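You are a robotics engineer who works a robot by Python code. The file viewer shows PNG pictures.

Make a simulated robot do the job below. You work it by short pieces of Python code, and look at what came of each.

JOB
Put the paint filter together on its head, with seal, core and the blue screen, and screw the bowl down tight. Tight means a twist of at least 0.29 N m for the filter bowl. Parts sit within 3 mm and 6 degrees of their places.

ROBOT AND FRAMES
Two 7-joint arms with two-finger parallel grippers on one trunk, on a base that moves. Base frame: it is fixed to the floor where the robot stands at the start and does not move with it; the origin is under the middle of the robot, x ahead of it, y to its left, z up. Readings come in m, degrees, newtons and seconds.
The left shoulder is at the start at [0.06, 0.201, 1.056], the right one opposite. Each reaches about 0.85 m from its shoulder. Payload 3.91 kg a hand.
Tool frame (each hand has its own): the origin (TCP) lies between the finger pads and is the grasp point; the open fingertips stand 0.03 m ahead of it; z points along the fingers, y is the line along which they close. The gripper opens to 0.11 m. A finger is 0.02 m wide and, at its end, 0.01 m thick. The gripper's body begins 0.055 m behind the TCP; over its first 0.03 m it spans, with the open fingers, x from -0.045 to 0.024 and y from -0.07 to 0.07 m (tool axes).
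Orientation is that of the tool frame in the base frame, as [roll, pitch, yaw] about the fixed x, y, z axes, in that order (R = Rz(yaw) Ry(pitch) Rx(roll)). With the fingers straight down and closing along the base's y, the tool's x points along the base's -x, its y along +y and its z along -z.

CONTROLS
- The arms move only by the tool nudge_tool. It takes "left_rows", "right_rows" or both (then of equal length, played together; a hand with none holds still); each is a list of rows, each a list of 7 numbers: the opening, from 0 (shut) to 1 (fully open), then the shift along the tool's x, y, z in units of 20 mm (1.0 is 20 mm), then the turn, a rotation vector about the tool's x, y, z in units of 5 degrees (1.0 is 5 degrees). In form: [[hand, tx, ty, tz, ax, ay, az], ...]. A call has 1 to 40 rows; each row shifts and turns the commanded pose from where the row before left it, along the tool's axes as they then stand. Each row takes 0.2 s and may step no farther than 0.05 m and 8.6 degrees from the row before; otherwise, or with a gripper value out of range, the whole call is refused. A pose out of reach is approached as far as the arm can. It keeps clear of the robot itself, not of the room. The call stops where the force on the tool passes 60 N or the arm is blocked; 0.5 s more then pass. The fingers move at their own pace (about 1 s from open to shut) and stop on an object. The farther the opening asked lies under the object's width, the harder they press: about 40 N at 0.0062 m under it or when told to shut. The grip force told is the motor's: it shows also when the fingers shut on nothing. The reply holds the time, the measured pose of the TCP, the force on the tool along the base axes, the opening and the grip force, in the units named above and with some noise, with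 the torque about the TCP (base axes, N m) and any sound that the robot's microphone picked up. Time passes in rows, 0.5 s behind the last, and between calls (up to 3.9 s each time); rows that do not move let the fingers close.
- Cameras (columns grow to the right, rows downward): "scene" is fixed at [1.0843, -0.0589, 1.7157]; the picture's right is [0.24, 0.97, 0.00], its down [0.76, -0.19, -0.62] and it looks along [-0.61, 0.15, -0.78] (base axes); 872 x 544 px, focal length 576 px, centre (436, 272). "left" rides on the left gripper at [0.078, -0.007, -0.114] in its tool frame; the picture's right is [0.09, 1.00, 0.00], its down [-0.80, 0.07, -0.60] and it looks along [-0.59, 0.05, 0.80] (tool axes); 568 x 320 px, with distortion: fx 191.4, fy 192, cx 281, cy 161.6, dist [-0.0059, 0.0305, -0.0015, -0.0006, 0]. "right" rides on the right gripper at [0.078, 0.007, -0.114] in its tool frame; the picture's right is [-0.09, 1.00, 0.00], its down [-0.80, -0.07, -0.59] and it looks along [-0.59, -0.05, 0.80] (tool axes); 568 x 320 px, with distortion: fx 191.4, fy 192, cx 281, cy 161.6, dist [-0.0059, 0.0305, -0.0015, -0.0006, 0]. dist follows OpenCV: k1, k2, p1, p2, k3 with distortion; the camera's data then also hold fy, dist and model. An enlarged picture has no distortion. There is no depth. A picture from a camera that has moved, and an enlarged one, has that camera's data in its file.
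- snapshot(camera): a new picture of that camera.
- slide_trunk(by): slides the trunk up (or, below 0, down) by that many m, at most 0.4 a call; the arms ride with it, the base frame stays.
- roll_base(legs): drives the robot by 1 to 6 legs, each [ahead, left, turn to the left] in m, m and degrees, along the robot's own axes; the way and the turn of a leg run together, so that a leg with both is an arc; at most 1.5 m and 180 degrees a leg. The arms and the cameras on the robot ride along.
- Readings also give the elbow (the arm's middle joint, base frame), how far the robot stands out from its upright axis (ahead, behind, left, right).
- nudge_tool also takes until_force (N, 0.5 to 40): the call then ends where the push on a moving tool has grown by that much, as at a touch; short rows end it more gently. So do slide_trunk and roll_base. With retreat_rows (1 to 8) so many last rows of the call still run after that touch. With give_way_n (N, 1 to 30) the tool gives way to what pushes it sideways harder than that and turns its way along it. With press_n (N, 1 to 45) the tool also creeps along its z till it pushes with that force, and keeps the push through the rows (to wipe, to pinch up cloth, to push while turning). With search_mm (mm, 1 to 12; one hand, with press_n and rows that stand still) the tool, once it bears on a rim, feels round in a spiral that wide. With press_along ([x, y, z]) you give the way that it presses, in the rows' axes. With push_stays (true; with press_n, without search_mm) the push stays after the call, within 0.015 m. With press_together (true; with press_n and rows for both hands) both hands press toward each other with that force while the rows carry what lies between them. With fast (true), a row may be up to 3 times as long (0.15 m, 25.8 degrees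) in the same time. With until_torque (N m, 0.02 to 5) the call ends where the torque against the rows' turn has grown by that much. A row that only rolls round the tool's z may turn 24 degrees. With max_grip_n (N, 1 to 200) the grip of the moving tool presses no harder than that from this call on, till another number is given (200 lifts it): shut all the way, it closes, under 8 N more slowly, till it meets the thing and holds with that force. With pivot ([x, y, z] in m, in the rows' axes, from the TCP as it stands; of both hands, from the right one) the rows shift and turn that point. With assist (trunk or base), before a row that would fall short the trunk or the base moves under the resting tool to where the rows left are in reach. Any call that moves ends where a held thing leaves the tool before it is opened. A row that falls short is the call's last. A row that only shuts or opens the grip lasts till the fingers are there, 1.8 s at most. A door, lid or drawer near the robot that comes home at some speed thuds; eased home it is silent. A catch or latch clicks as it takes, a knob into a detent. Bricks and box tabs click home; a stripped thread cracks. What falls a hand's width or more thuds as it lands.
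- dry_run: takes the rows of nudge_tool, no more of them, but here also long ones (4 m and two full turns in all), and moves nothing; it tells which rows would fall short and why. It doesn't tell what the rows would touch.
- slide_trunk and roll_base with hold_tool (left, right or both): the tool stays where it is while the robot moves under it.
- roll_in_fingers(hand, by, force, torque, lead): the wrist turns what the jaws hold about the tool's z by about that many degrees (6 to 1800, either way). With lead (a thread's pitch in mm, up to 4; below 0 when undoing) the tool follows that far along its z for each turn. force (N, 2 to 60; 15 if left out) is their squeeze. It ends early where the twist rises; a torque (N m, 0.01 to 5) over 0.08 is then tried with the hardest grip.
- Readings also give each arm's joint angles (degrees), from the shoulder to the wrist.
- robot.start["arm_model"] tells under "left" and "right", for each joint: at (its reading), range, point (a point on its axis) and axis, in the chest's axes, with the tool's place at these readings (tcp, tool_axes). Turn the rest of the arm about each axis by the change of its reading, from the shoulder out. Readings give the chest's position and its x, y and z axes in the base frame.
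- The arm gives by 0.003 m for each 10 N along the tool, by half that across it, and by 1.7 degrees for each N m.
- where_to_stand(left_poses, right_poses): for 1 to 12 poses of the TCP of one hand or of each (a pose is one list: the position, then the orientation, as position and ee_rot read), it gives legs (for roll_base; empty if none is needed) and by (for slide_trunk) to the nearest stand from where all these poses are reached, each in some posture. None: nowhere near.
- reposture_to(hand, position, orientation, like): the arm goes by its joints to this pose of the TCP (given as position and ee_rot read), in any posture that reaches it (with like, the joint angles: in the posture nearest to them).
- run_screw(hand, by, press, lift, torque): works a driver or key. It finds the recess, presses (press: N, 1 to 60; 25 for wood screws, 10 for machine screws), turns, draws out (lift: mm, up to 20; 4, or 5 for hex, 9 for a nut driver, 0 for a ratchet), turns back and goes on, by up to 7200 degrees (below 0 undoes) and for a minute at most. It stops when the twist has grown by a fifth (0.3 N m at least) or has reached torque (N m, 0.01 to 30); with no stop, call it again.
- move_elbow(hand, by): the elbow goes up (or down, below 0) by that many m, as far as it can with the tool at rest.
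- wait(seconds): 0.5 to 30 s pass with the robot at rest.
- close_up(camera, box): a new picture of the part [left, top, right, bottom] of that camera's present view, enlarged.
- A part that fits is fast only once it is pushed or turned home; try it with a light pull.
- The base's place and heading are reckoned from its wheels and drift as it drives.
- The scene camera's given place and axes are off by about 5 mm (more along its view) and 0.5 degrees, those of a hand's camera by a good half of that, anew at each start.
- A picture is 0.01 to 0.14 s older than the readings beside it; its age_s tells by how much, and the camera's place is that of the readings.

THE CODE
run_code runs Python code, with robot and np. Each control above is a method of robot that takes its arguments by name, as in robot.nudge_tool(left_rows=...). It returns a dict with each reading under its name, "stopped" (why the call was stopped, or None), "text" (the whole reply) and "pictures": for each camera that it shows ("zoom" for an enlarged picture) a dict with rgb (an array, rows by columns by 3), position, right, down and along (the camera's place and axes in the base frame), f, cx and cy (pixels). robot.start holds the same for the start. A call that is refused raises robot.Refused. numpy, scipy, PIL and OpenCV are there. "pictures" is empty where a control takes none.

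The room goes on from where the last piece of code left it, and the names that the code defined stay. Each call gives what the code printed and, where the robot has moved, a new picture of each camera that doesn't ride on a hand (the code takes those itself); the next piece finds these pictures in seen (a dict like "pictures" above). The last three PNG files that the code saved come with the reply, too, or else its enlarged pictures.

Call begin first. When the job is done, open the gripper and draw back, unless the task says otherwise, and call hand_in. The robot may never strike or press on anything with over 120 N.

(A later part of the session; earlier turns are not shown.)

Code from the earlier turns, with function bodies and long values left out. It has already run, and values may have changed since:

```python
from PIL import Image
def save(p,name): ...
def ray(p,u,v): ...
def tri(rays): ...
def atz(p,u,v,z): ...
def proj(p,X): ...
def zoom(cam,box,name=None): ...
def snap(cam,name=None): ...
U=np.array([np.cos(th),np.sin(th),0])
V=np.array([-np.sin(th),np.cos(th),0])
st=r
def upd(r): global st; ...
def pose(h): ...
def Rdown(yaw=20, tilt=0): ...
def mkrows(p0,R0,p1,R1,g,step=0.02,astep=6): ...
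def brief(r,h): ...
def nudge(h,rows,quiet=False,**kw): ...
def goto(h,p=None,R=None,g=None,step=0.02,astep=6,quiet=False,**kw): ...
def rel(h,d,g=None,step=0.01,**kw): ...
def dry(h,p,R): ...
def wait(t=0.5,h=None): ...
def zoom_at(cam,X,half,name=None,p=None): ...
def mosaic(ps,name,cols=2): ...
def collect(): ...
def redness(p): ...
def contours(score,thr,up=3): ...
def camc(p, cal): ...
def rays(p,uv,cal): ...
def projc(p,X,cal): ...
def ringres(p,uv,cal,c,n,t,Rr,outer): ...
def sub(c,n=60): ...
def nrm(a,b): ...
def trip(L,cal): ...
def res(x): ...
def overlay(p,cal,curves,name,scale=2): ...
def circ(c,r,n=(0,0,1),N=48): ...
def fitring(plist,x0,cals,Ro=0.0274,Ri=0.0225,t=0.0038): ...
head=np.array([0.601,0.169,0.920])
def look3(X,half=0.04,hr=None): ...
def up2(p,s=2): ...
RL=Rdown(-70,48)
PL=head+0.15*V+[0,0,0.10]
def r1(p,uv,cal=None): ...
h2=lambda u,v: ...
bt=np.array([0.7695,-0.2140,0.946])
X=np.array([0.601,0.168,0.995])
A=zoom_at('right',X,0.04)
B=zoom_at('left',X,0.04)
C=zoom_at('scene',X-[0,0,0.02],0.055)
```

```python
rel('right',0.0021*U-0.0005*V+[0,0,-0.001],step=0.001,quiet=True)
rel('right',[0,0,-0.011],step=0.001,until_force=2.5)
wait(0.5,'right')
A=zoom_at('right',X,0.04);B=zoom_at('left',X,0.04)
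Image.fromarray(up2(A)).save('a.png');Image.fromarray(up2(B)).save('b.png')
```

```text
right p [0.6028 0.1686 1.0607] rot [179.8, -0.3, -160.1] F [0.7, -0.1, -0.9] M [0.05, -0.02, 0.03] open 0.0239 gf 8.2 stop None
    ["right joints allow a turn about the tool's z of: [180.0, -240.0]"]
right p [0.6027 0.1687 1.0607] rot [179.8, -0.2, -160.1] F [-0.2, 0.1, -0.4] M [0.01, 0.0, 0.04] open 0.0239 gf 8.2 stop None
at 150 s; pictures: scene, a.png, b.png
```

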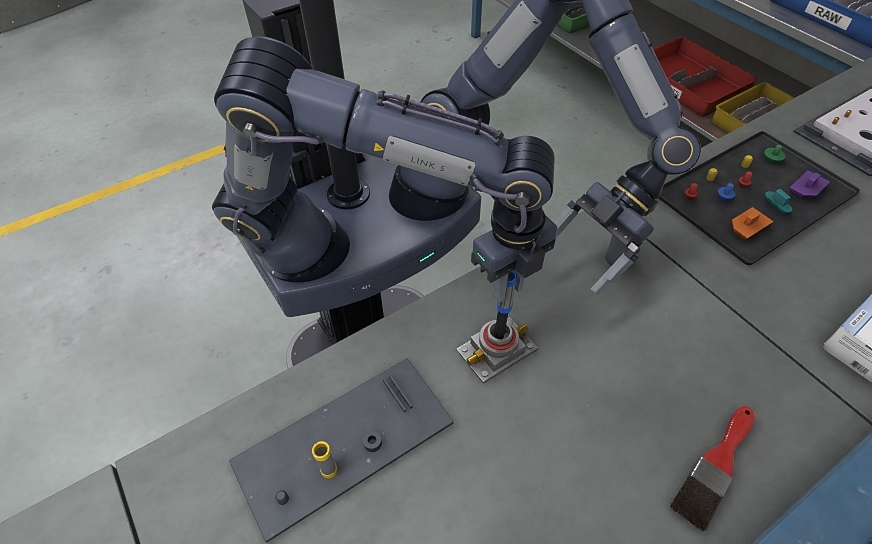

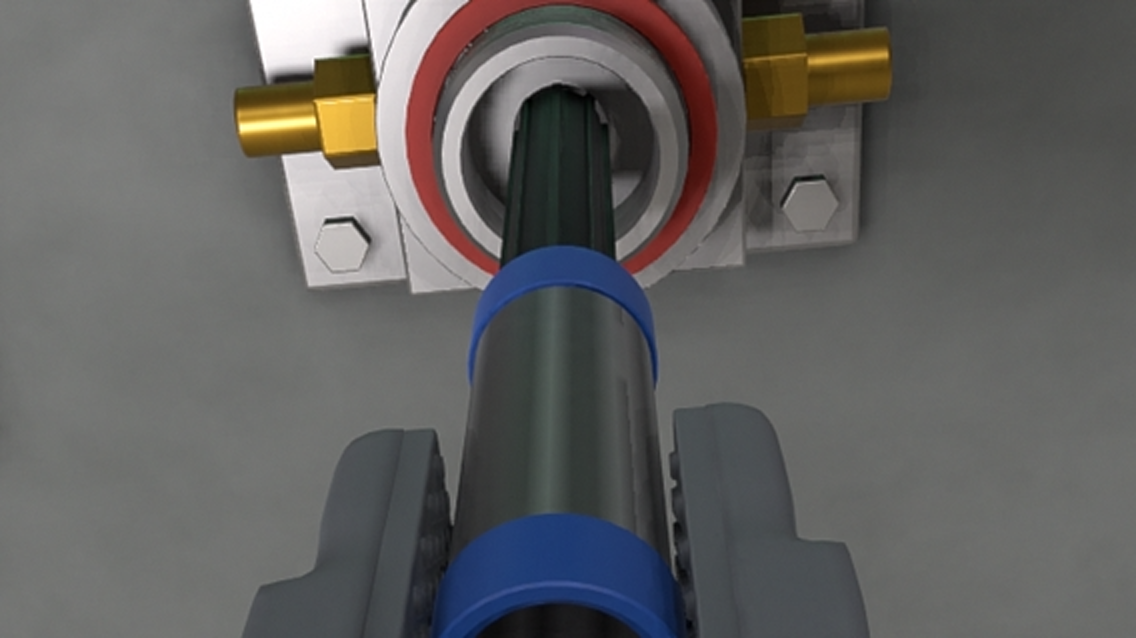

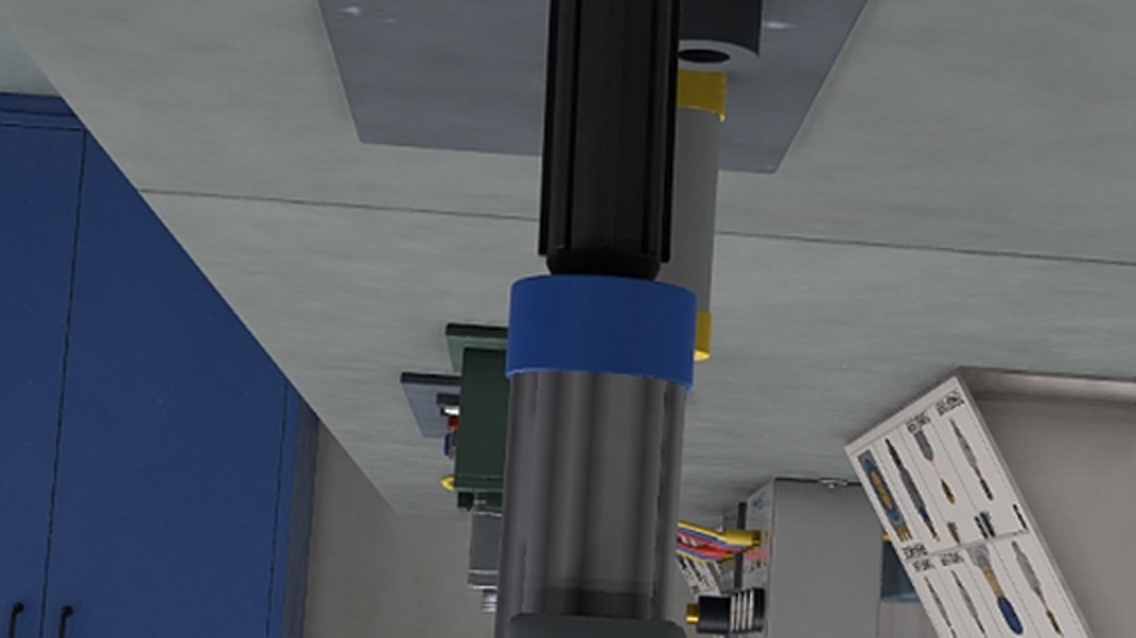

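```python
rel('right',-0.0006*V+[0,0,-0.001],step=0.001,quiet=True)
r=rel('right',[0,0,-0.03],step=0.001,until_force=3)
wait(0.5,'right')
X=np.array([0.601,0.168,0.965])
A=zoom_at('right',X,0.05);B=zoom_at('left',X,0.06)
Image.fromarray(up2(A)).save('a.png');Image.fromarray(up2(B)).save('b.png')
```

```text
right p [0.6037 0.1684 1.0278] rot [179.8, -0.2, -160.1] F [0.3, 0.0, 0.2] M [-0.03, -0.02, 0.02] open 0.0239 gf 8.6 stop None
    ["right joints allow a turn about the tool's z of: [180.0, -250.0]"]
right p [0.6045 0.1679 1.0277] rot [179.8, -0.3, -160.1] F [-0.6, 0.9, -0.4] M [0.02, 0.01, -0.02] open 0.0239 gf 8.0 stop None
at 158 s; pictures: scene, a.png, b.png
```

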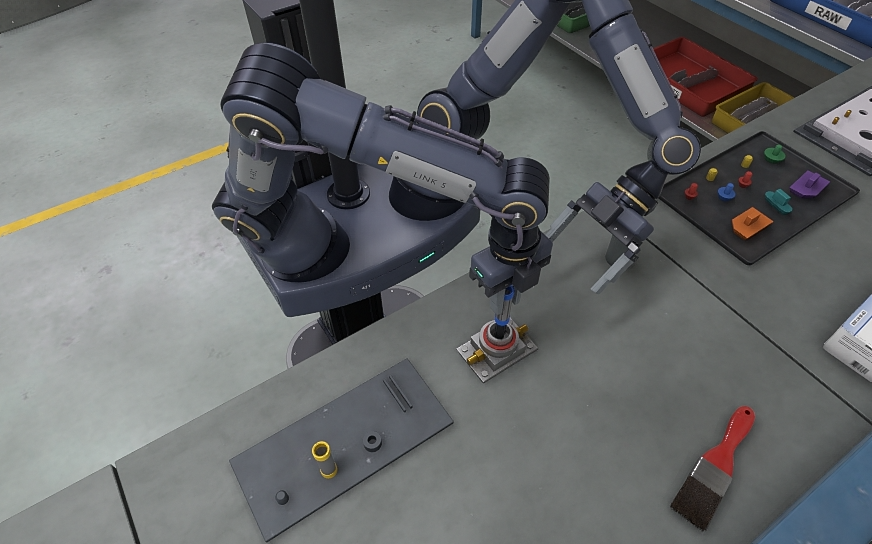

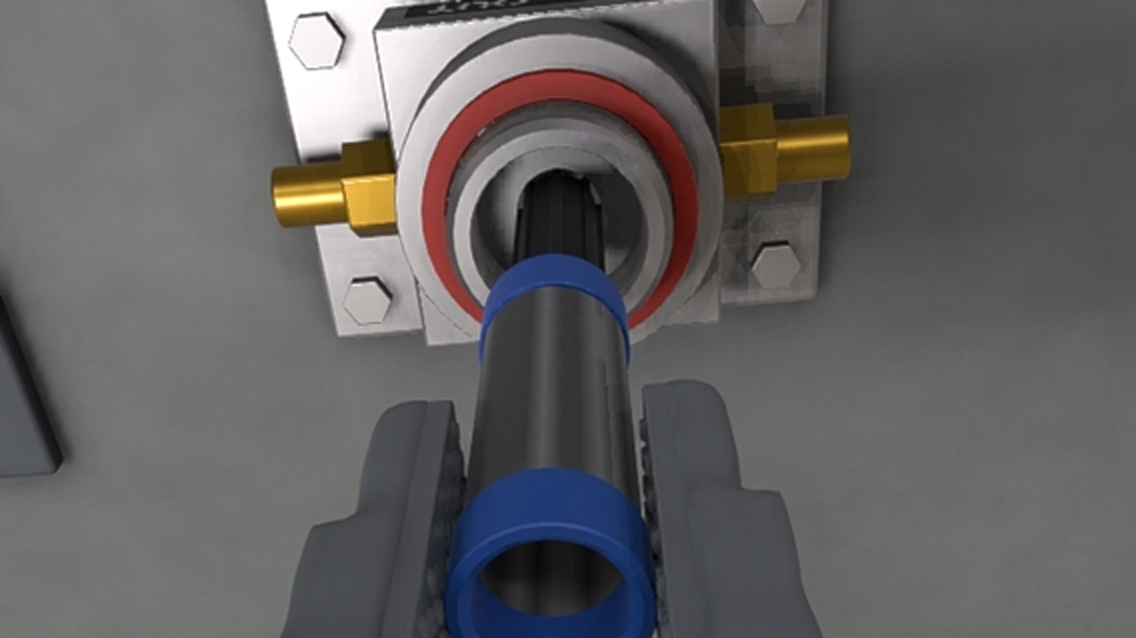

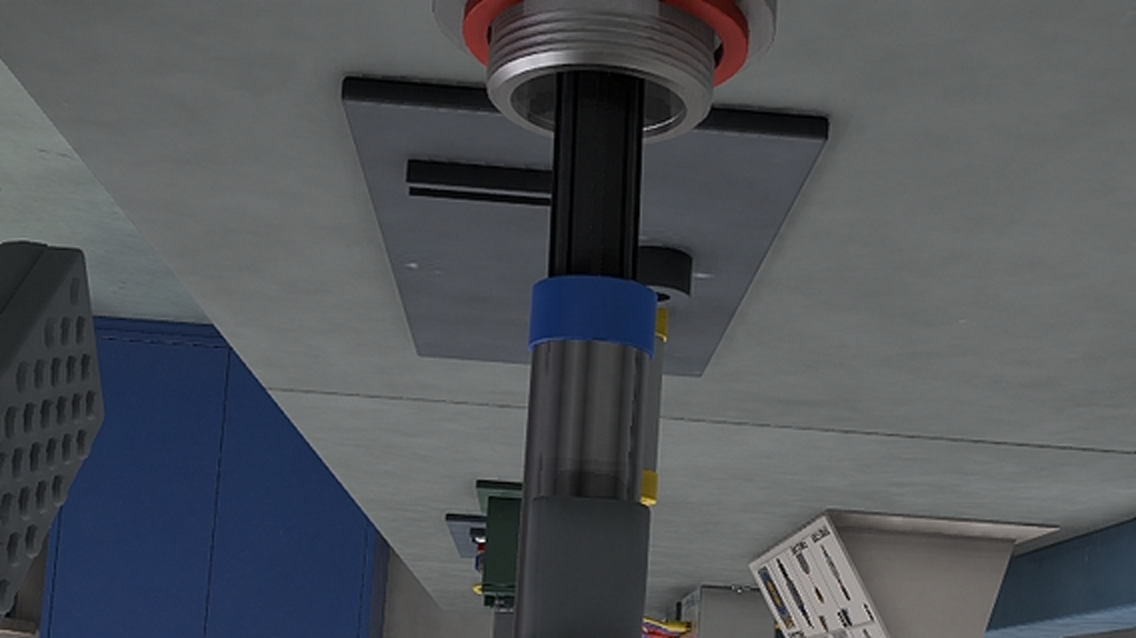

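```python
r=rel('right',-0.001*U+0.0004*V+[0,0,-0.036],step=0.002,until_force=3)
if not r['stopped']: r=rel('right',[0,0,-0.022],step=0.001,until_force=3)
wait(0.5,'right')
X=np.array([0.601,0.168,0.945])
A=zoom_at('right',X,0.05);B=zoom_at('left',X,0.06);C=zoom_at('scene',X,0.055)
Image.fromarray(up2(A)).save('a.png');Image.fromarray(up2(B)).save('b.png');save(C,'c.png')
```

```text
right p [0.6033 0.1672 0.9916] rot [179.8, -0.3, -160.1] F [-1.3, 0.7, -0.3] M [0.01, 0.1, 0.0] open 0.0239 gf 7.8 stop None
    ["right joints allow a turn about the tool's z of: [180.0, -250.0]"]
right p [0.6038 0.1669 0.976 ] rot [179.8, -0.3, -160.1] F [-0.6, 0.1, -1.0] M [0.01, 0.05, -0.02] open 0.0239 gf 8.0 stop stopped in row 19 (right hand): the force on the tool changed by as much as was asked; the commanded pose now lies on the row's line, as far along as the tool got
    ["right joints allow a turn about the tool's z of: [180.0, -250.0]", "stopped in row 19 (right hand): the force on the tool changed by as much as was asked; the commanded pose now lies on the row's line, as far along as the tool got"]
right p [0.6038 0.1669 0.9761] rot [179.8, -0.3, -160.1] F [-0.3, 0.3, -0.3] M [-0.03, 0.1, -0.01] open 0.0239 gf 8.6 stop None
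at 167 s; pictures: scene, a.png, b.png, c.png
```

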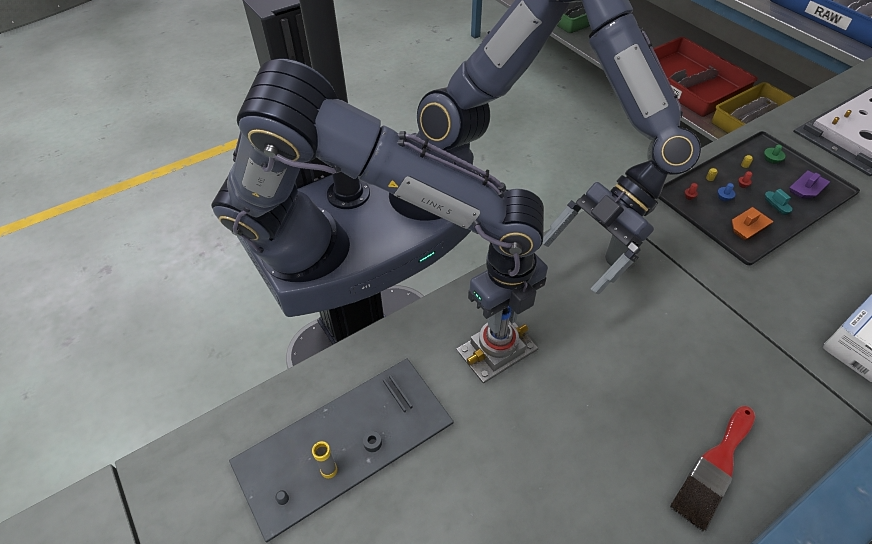

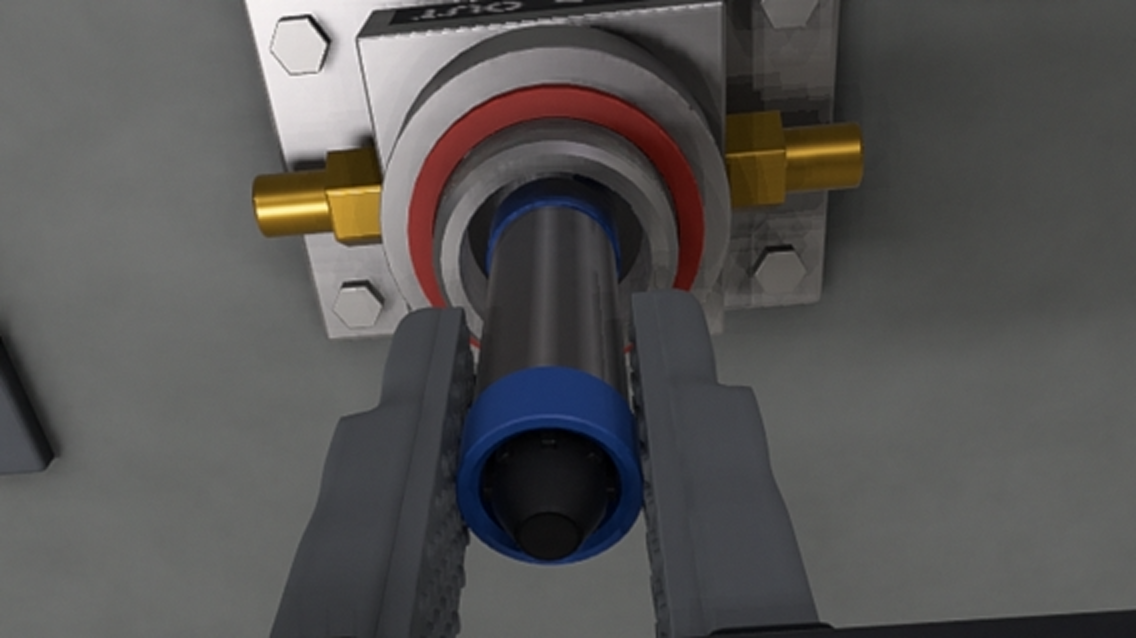

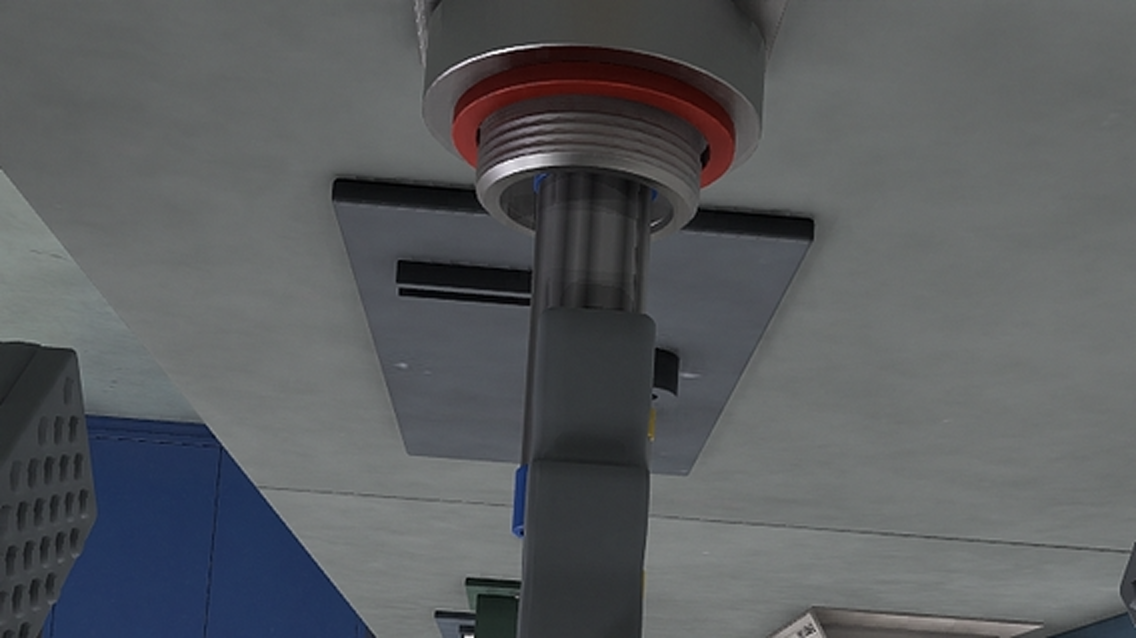

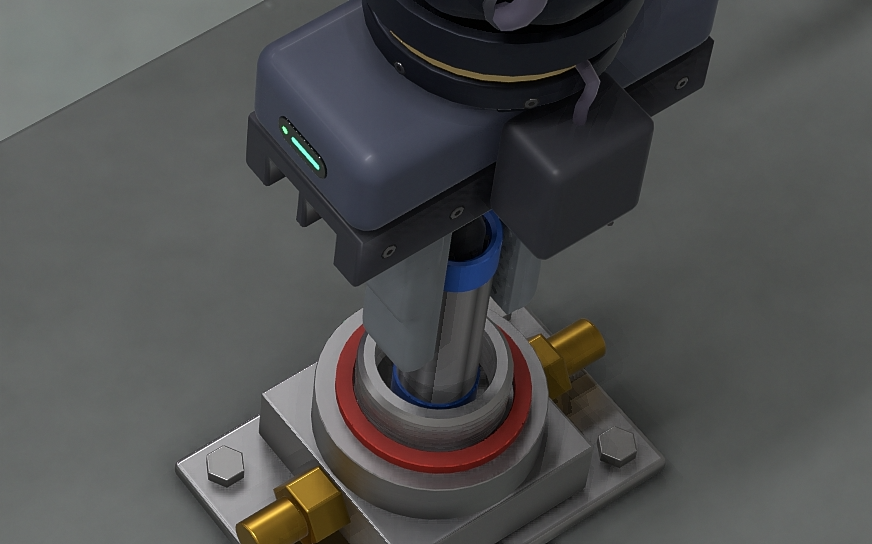

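```python
rel('right',-0.0007*U,quiet=True)
nudge('right',[[0.42,0,0,0,0,0,0]]*4)
rel('right',[0,0,0.08],step=0.01)
wait(0.5)
X=np.array([0.601,0.168,0.945])
A=zoom_at('right',X,0.05);B=zoom_at('left',X,0.062);C=zoom_at('scene',X,0.055)
STACKV=(A,B,C)
Image.fromarray(up2(A)).save('a.png');Image.fromarray(up2(B)).save('b.png');save(C,'c.png')
```

```text
right p [0.6036 0.1664 0.9766] rot [179.8, -0.3, -160.1] F [-0.6, -0.2, 0.0] M [-0.01, 0.0, 0.01] open 0.0467 gf 0.0 stop None
    ["right joints allow a turn about the tool's z of: [180.0, -250.0]"]
right p [0.6019 0.1679 1.0565] rot [179.8, -0.3, -160.1] F [0.4, -0.2, 0.6] M [-0.03, -0.02, 0.01] open 0.0467 gf 0.1 stop None
    ["right joints allow a turn about the tool's z of: [180.0, -240.0]"]
at 171 s; pictures: scene, a.png, b.png, c.png
```

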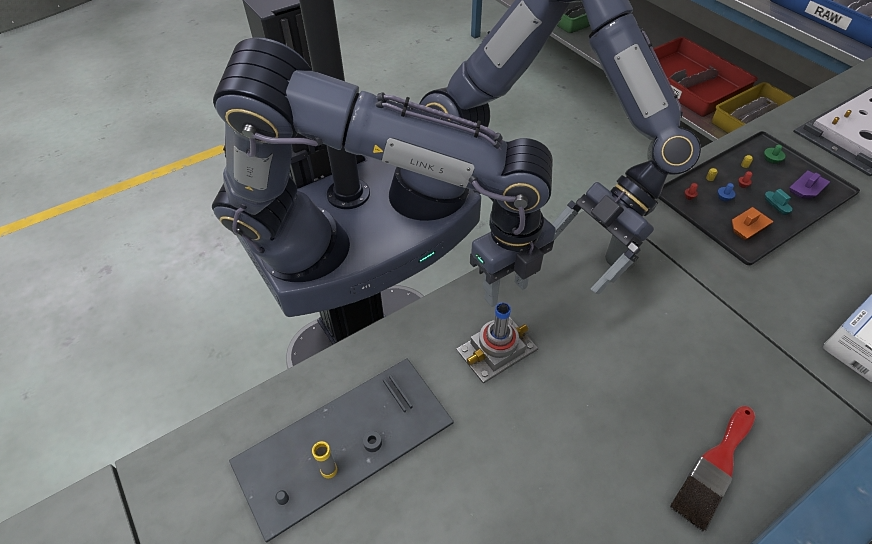

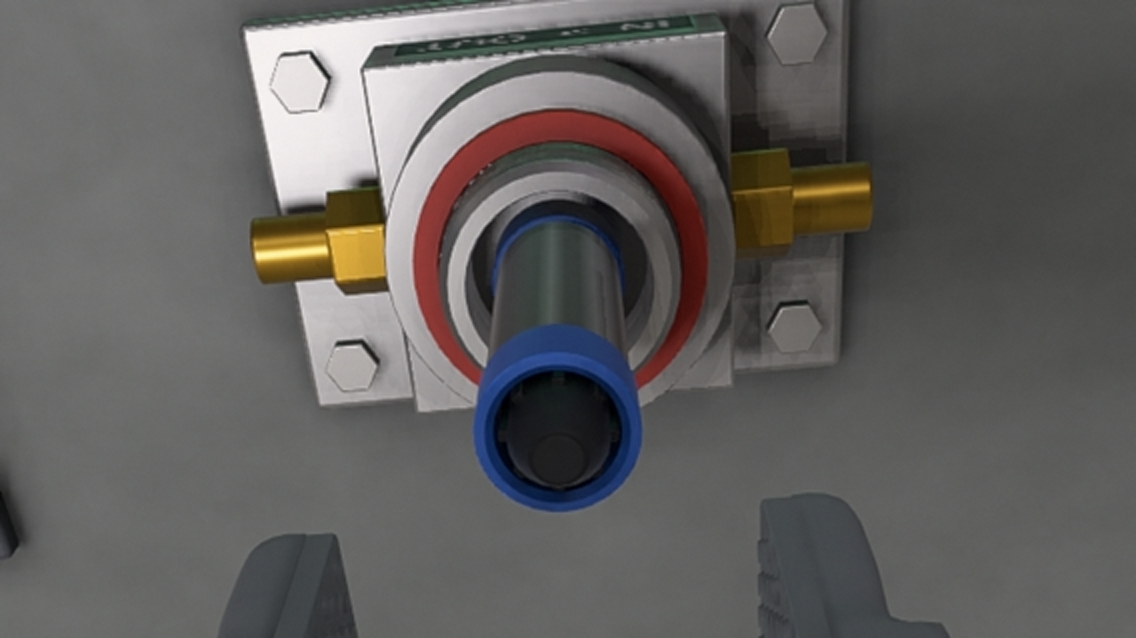

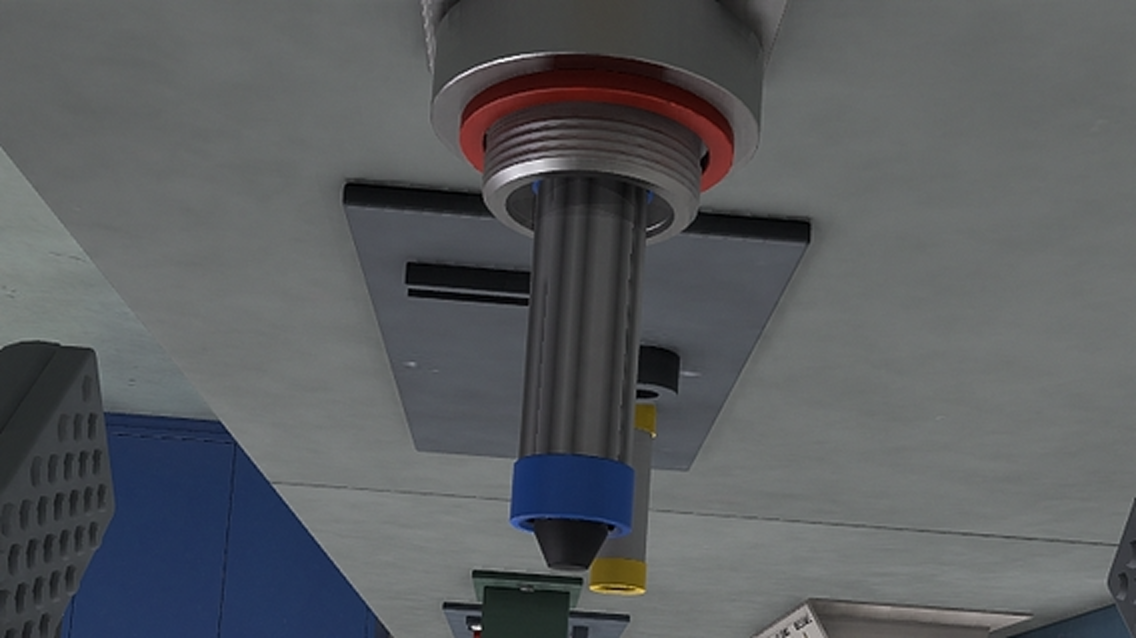

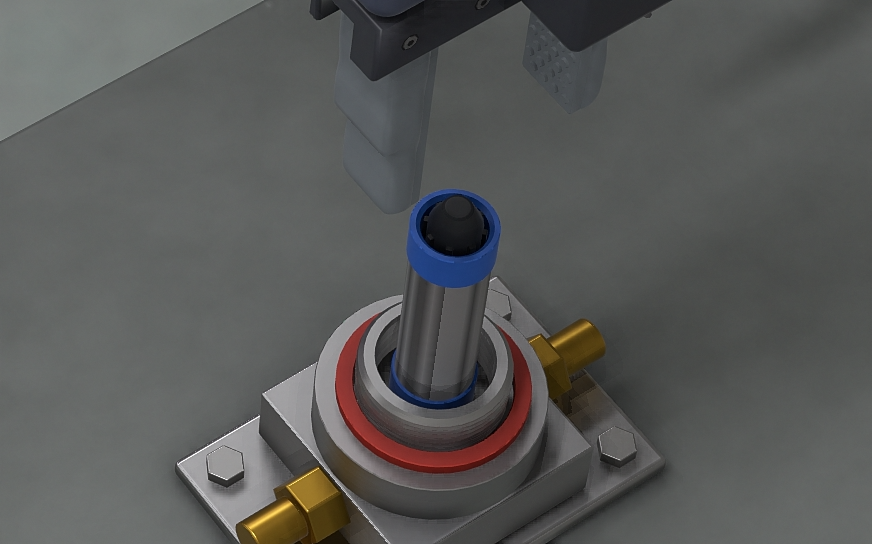

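```python
RR=Rdown(110,48);PR=head-0.16*V+[0,0,0.10]
goto('right',[0.602,0.168,1.09],g=1.0,quiet=True)
goto('right',PR-0.03*V+[0,0,0.08],Rdown(20),quiet=True)
dry('right',PR+[0,0,0.06],RR)
bowl=np.array([0.460,0.468,0.955])
goto('left',PL+[0,0,0.09]+0.02*V,RL,quiet=True)
dry('left',bowl+[0,0,0.13],Rdown(20))
```

```text
every row is in reach
every row is in reach
at 177 s; pictures: scene
```

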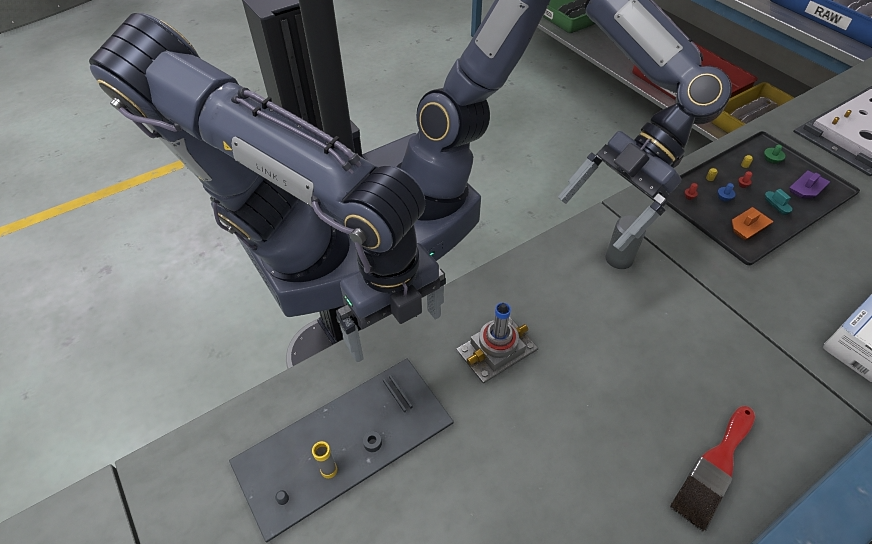

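```python
goto('right',PR+[0,0,0.06],RR,quiet=True)
goto('right',PR,RR,until_force=8)
goto('left',bowl+[0,0,0.13],Rdown(20),quiet=True)
goto('left',bowl+[0,0,0.055],Rdown(20),step=0.01,until_force=5)
wait(0.5)
A=zoom_at('left',bowl-[0,0,0.02],0.06);B=zoom_at('right',bowl+[0,0,-0.02],0.06);C=zoom_at('scene',bowl,0.07)
Image.fromarray(up2(A)).save('a.png');Image.fromarray(up2(B)).save('b.png');save(C,'c.png')
```

```text
right p [0.6566 0.0198 1.0206] rot [-179.9, 47.9, -69.8] F [-0.7, -0.4, 0.1] M [0.01, 0.01, 0.01] open 0.1101 gf 0.0 stop None
    ["right joints allow a turn about the tool's z of: [300.0, -140.0]"]
left p [0.4595 0.4693 1.0101] rot [179.8, -0.1, -159.9] F [-0.5, -1.4, 0.3] M [0.0, -0.01, -0.02] open 0.1101 gf 0.1 stop None
    ["left joints allow a turn about the tool's z of: [170.0, -190.0]"]
at 192 s; pictures: scene, a.png, b.png, c.png
```

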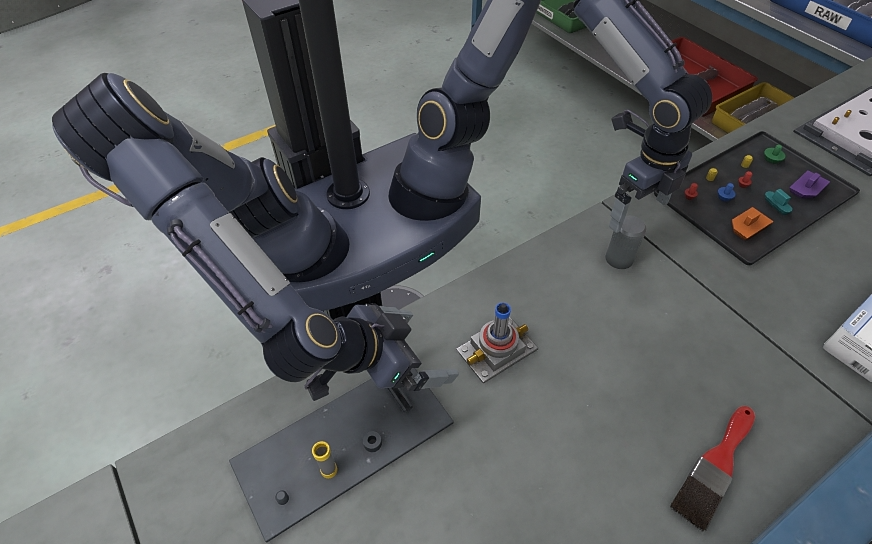

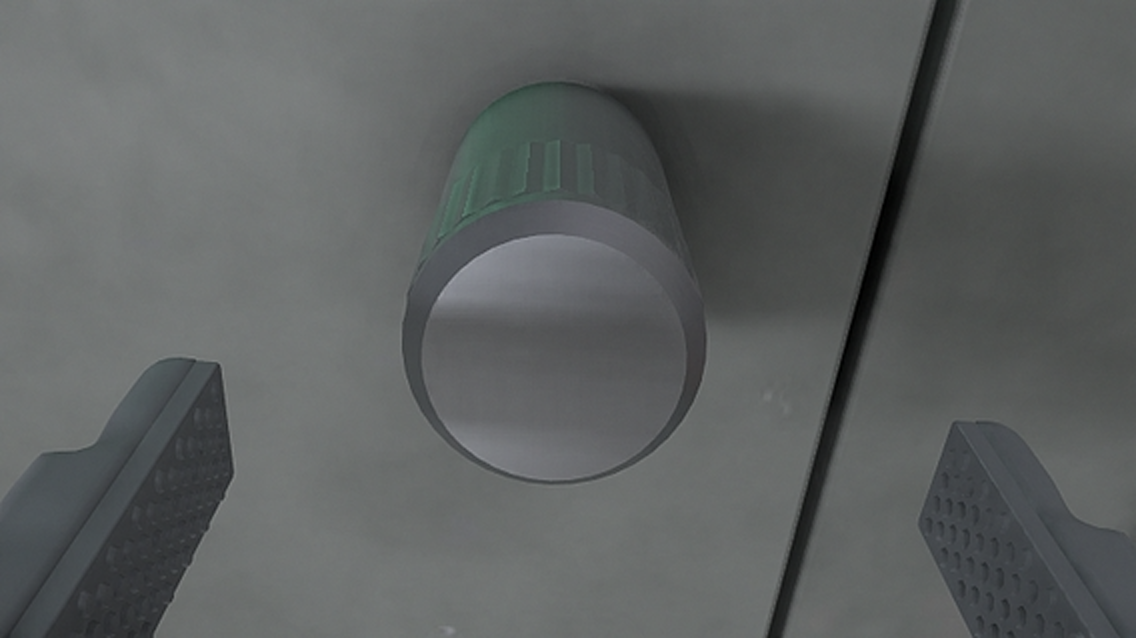

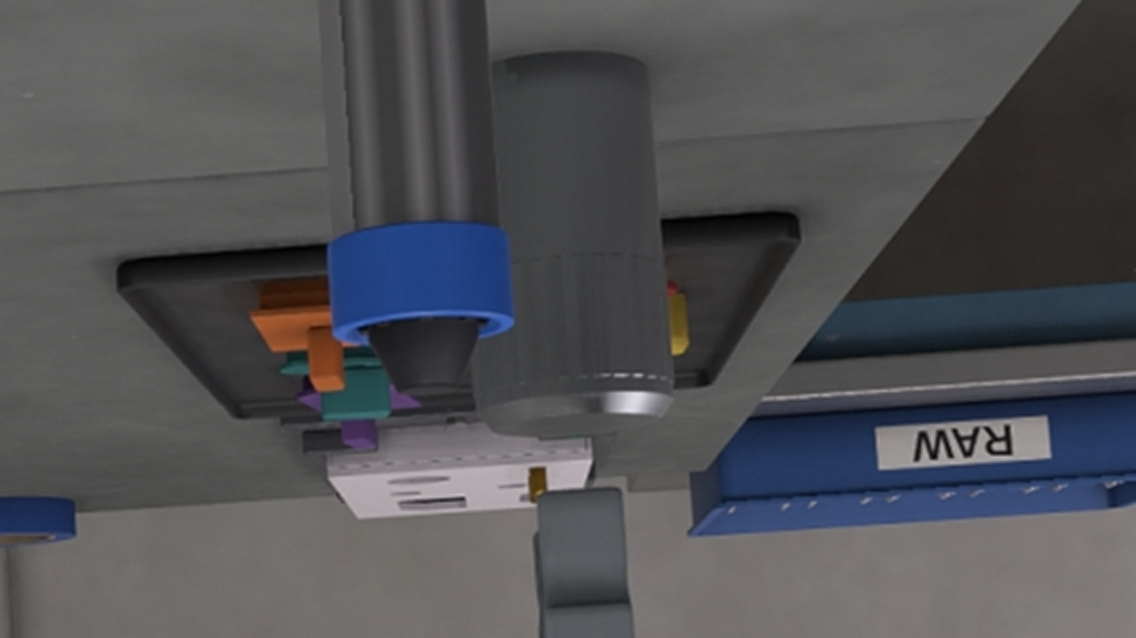

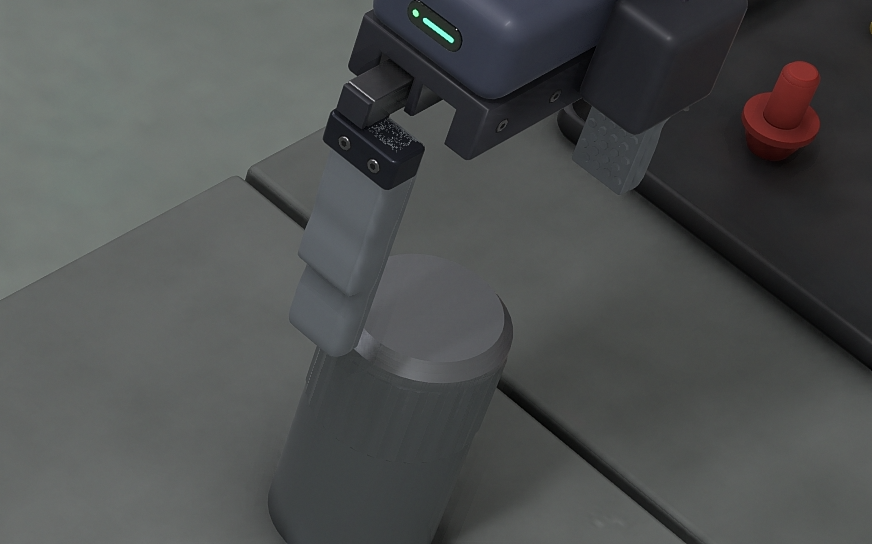

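```python
goto('left',pose('left')[0]-0.0045*V,Rdown(20),g=0.7,quiet=True)
goto('left',pose('left')[0]*[1,1,0]+[0,0,0.947],Rdown(20),step=0.005,until_force=4)
wait(0.5,'left')
A=zoom_at('left',bowl-[0,0,0.02],0.045);B=zoom_at('right',bowl+[0,0,-0.02],0.06);C=zoom_at('scene',bowl,0.07)
tp,tR=A['tool'];w=st['left_opening']/2
F=[tp+np.array([[xx,sg*w,0.03] for xx in np.linspace(-0.01,0.01,9)])@tR.T for sg in (1,-1)]
overlay(A,None,F+[circ(tp+[0,0,0.013],0.0225),circ(tp+[0,0,0.009],0.027),circ(tp*[1,1,0]+[0,0,0.862],0.027)],'a.png')
Image.fromarray(up2(B)).save('b.png');save(C,'c.png')
```

```text
left p [0.4619 0.4643 0.9443] rot [-179.8, 0.3, -160.3] F [0.0, -0.1, 0.3] M [-0.01, 0.01, 0.02] open 0.077 gf 0.1 stop None
    ["left joints allow a turn about the tool's z of: [180.0, -250.0]"]
left p [0.4616 0.4652 0.9449] rot [-179.8, 0.3, -160.3] F [0.2, 0.0, -0.1] M [0.05, 0.03, -0.02] open 0.077 gf 0.0 stop None
at 196 s; pictures: scene, a.png, b.png, c.png
```

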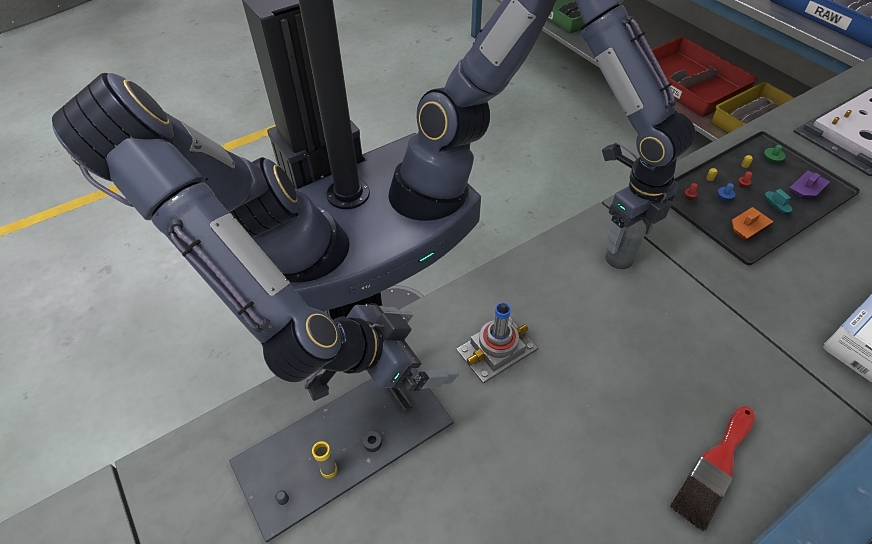

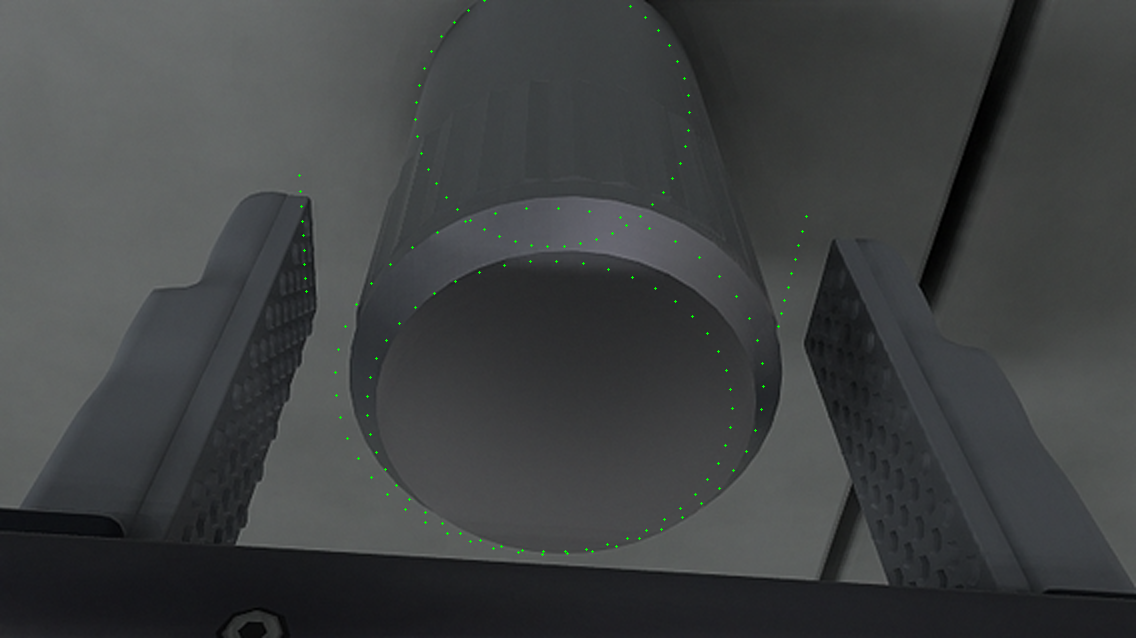

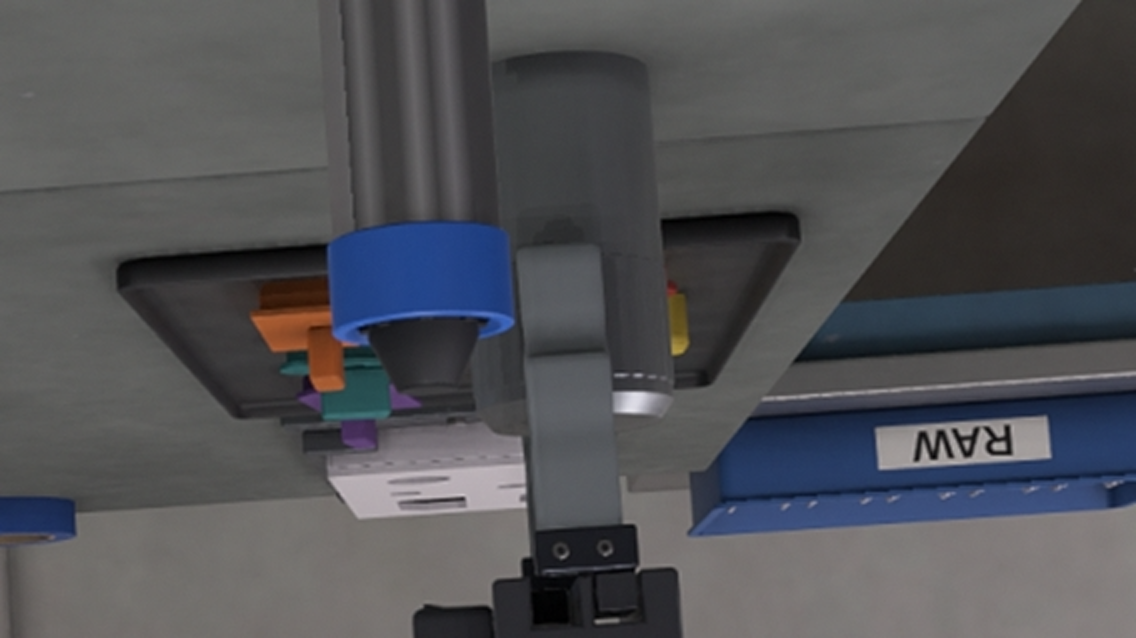

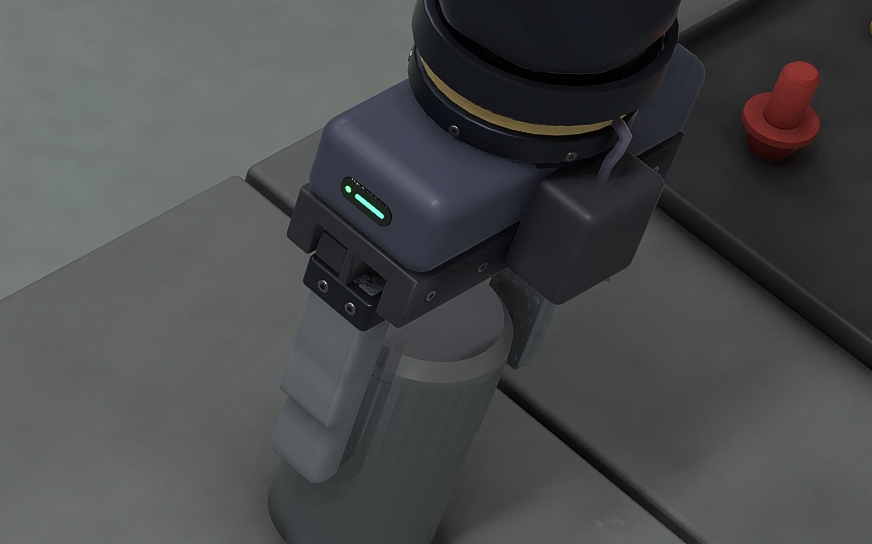

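```python
goto('left',pose('left')[0]-0.0018*U-0.0005*V+[0,0,0.001],Rdown(20),step=0.001)
wait(0.5,'left')
B0=zoom_at('right',bowl+[0,0,-0.02],0.06)
nudge('left',[[0.0,0,0,0,0,0,0]]*6,max_grip_n=30)
wait(0.5,'left')
BOWL_GRASP=pose('left')
rel('left',[0,0,0.03],step=0.005,until_force=12)
wait(1,'left')
A=zoom_at('left',bowl+[0,0,0.01],0.045);B=zoom_at('right',bowl+[0,0,0.0],0.06)
Image.fromarray(up2(A)).save('a.png');Image.fromarray(up2(B)).save('b.png')
```

```text
left p [0.4609 0.4633 0.9457] rot [179.7, -0.2, -159.8] F [-0.2, 0.0, 0.3] M [-0.02, 0.0, 0.0] open 0.077 gf 0.0 stop None
    ["left joints allow a turn about the tool's z of: [180.0, -250.0]"]
left p [0.4606 0.463  0.946 ] rot [179.7, -0.2, -159.8] F [0.3, -0.6, -0.6] M [0.01, -0.02, 0.02] open 0.077 gf 0.0 stop None
left p [0.4601 0.4633 0.9466] rot [-179.9, -0.2, -159.8] F [0.3, -0.8, 0.7] M [-0.02, 0.01, 0.01] open 0.0531 gf 28.1 stop None
    ["left joints allow a turn about the tool's z of: [180.0, -250.0]"]
left p [0.4601 0.4633 0.9466] rot [-179.9, -0.2, -159.8] F [-0.2, -0.2, -0.2] M [0.01, -0.01, 0.01] open 0.0531 gf 28.0 stop None
left p [0.459  0.4631 0.9768] rot [-180.0, -0.3, -159.8] F [-0.3, -0.4, -1.1] M [0.0, 0.01, 0.01] open 0.0531 gf 28.0 stop None
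    ["left joints allow a turn about the tool's z of: [170.0, -250.0]"]
left p [0.4591 0.4631 0.9766] rot [-180.0, -0.3, -159.8] F [-0.8, 0.7, -1.6] M [0.02, -0.02, -0.03] open 0.0531 gf 27.9 stop None
at 203 s; pictures: scene, a.png, b.png
```

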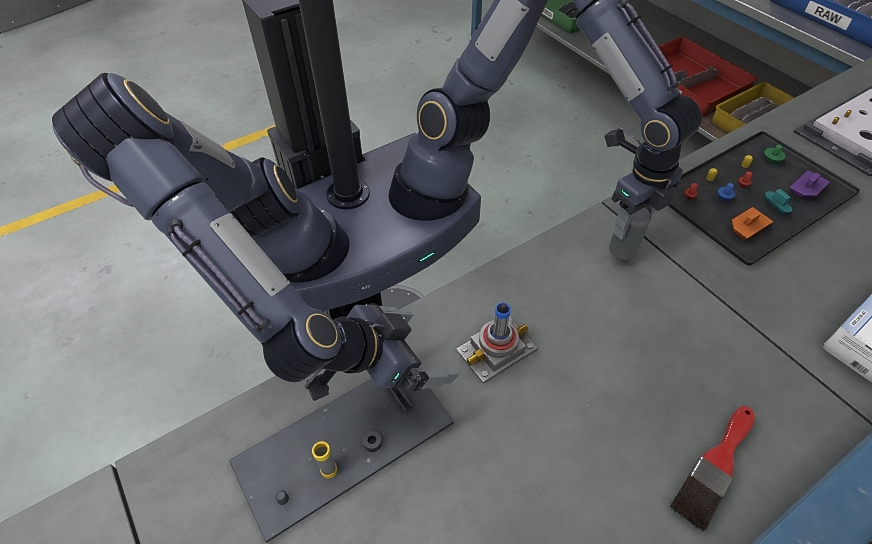

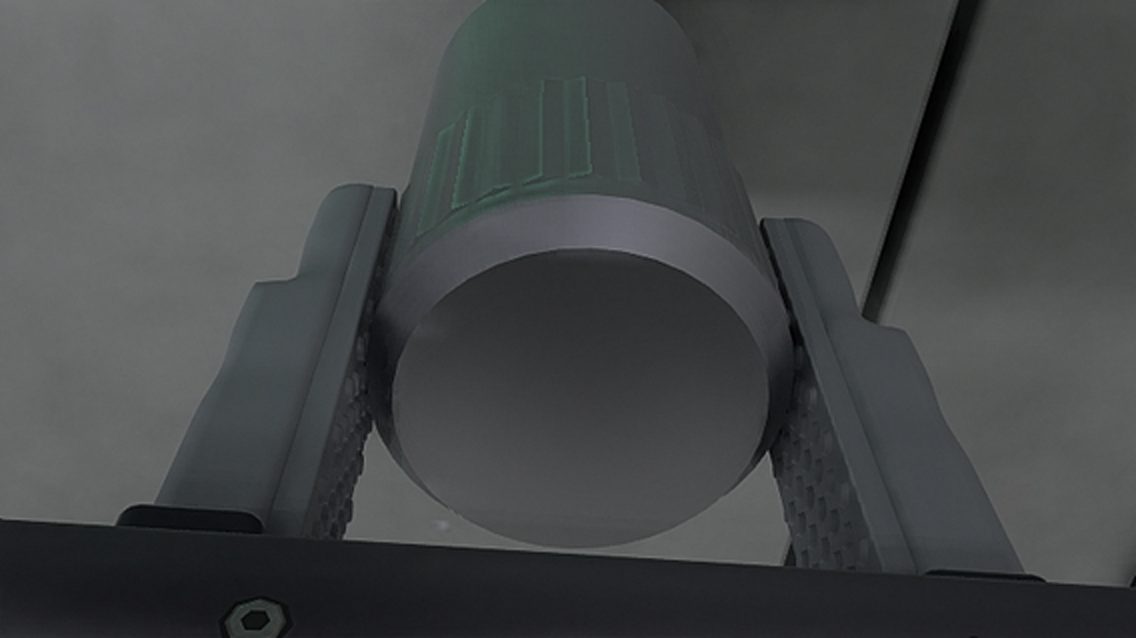

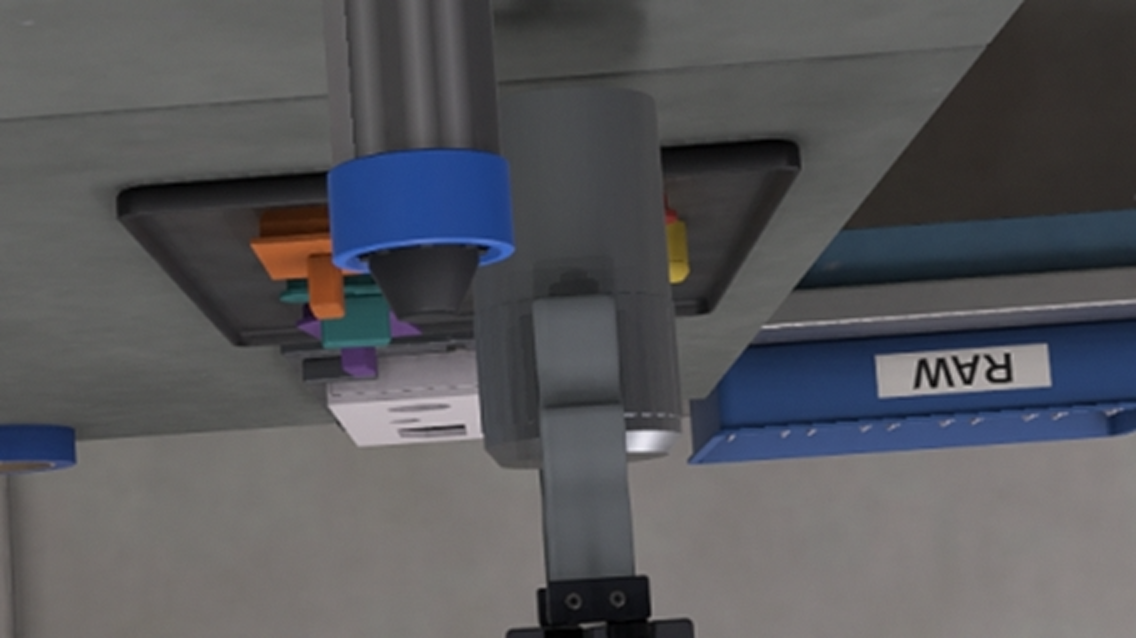

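```python
goto('left',[0.459,0.463,1.115],Rdown(20),quiet=True)
goto('left',[0.6015,0.168,1.115],Rdown(20),quiet=True)
goto('left',[0.6015,0.168,1.085],Rdown(20),step=0.005,until_force=3)
wait(0.5,'left')
X=np.array([0.601,0.168,0.99])
A=zoom_at('left',X,0.05);B=zoom_at('right',X,0.06);C=zoom_at('scene',X-[0,0,0.02],0.06)
Image.fromarray(up2(A)).save('a.png');Image.fromarray(up2(B)).save('b.png');save(C,'c.png')
```

```text
left p [0.601  0.1673 1.0844] rot [-179.8, 0.0, -160.2] F [0.2, -0.8, -2.0] M [0.02, 0.01, -0.02] open 0.0531 gf 28.1 stop None
    ["left joints allow a turn about the tool's z of: [240.0, -200.0]"]
left p [0.5991 0.1677 1.0847] rot [-179.8, 0.1, -160.2] F [1.4, -0.2, -2.0] M [0.03, 0.01, 0.01] open 0.0531 gf 27.1 stop None
at 212 s; pictures: scene, a.png, b.png, c.png
```

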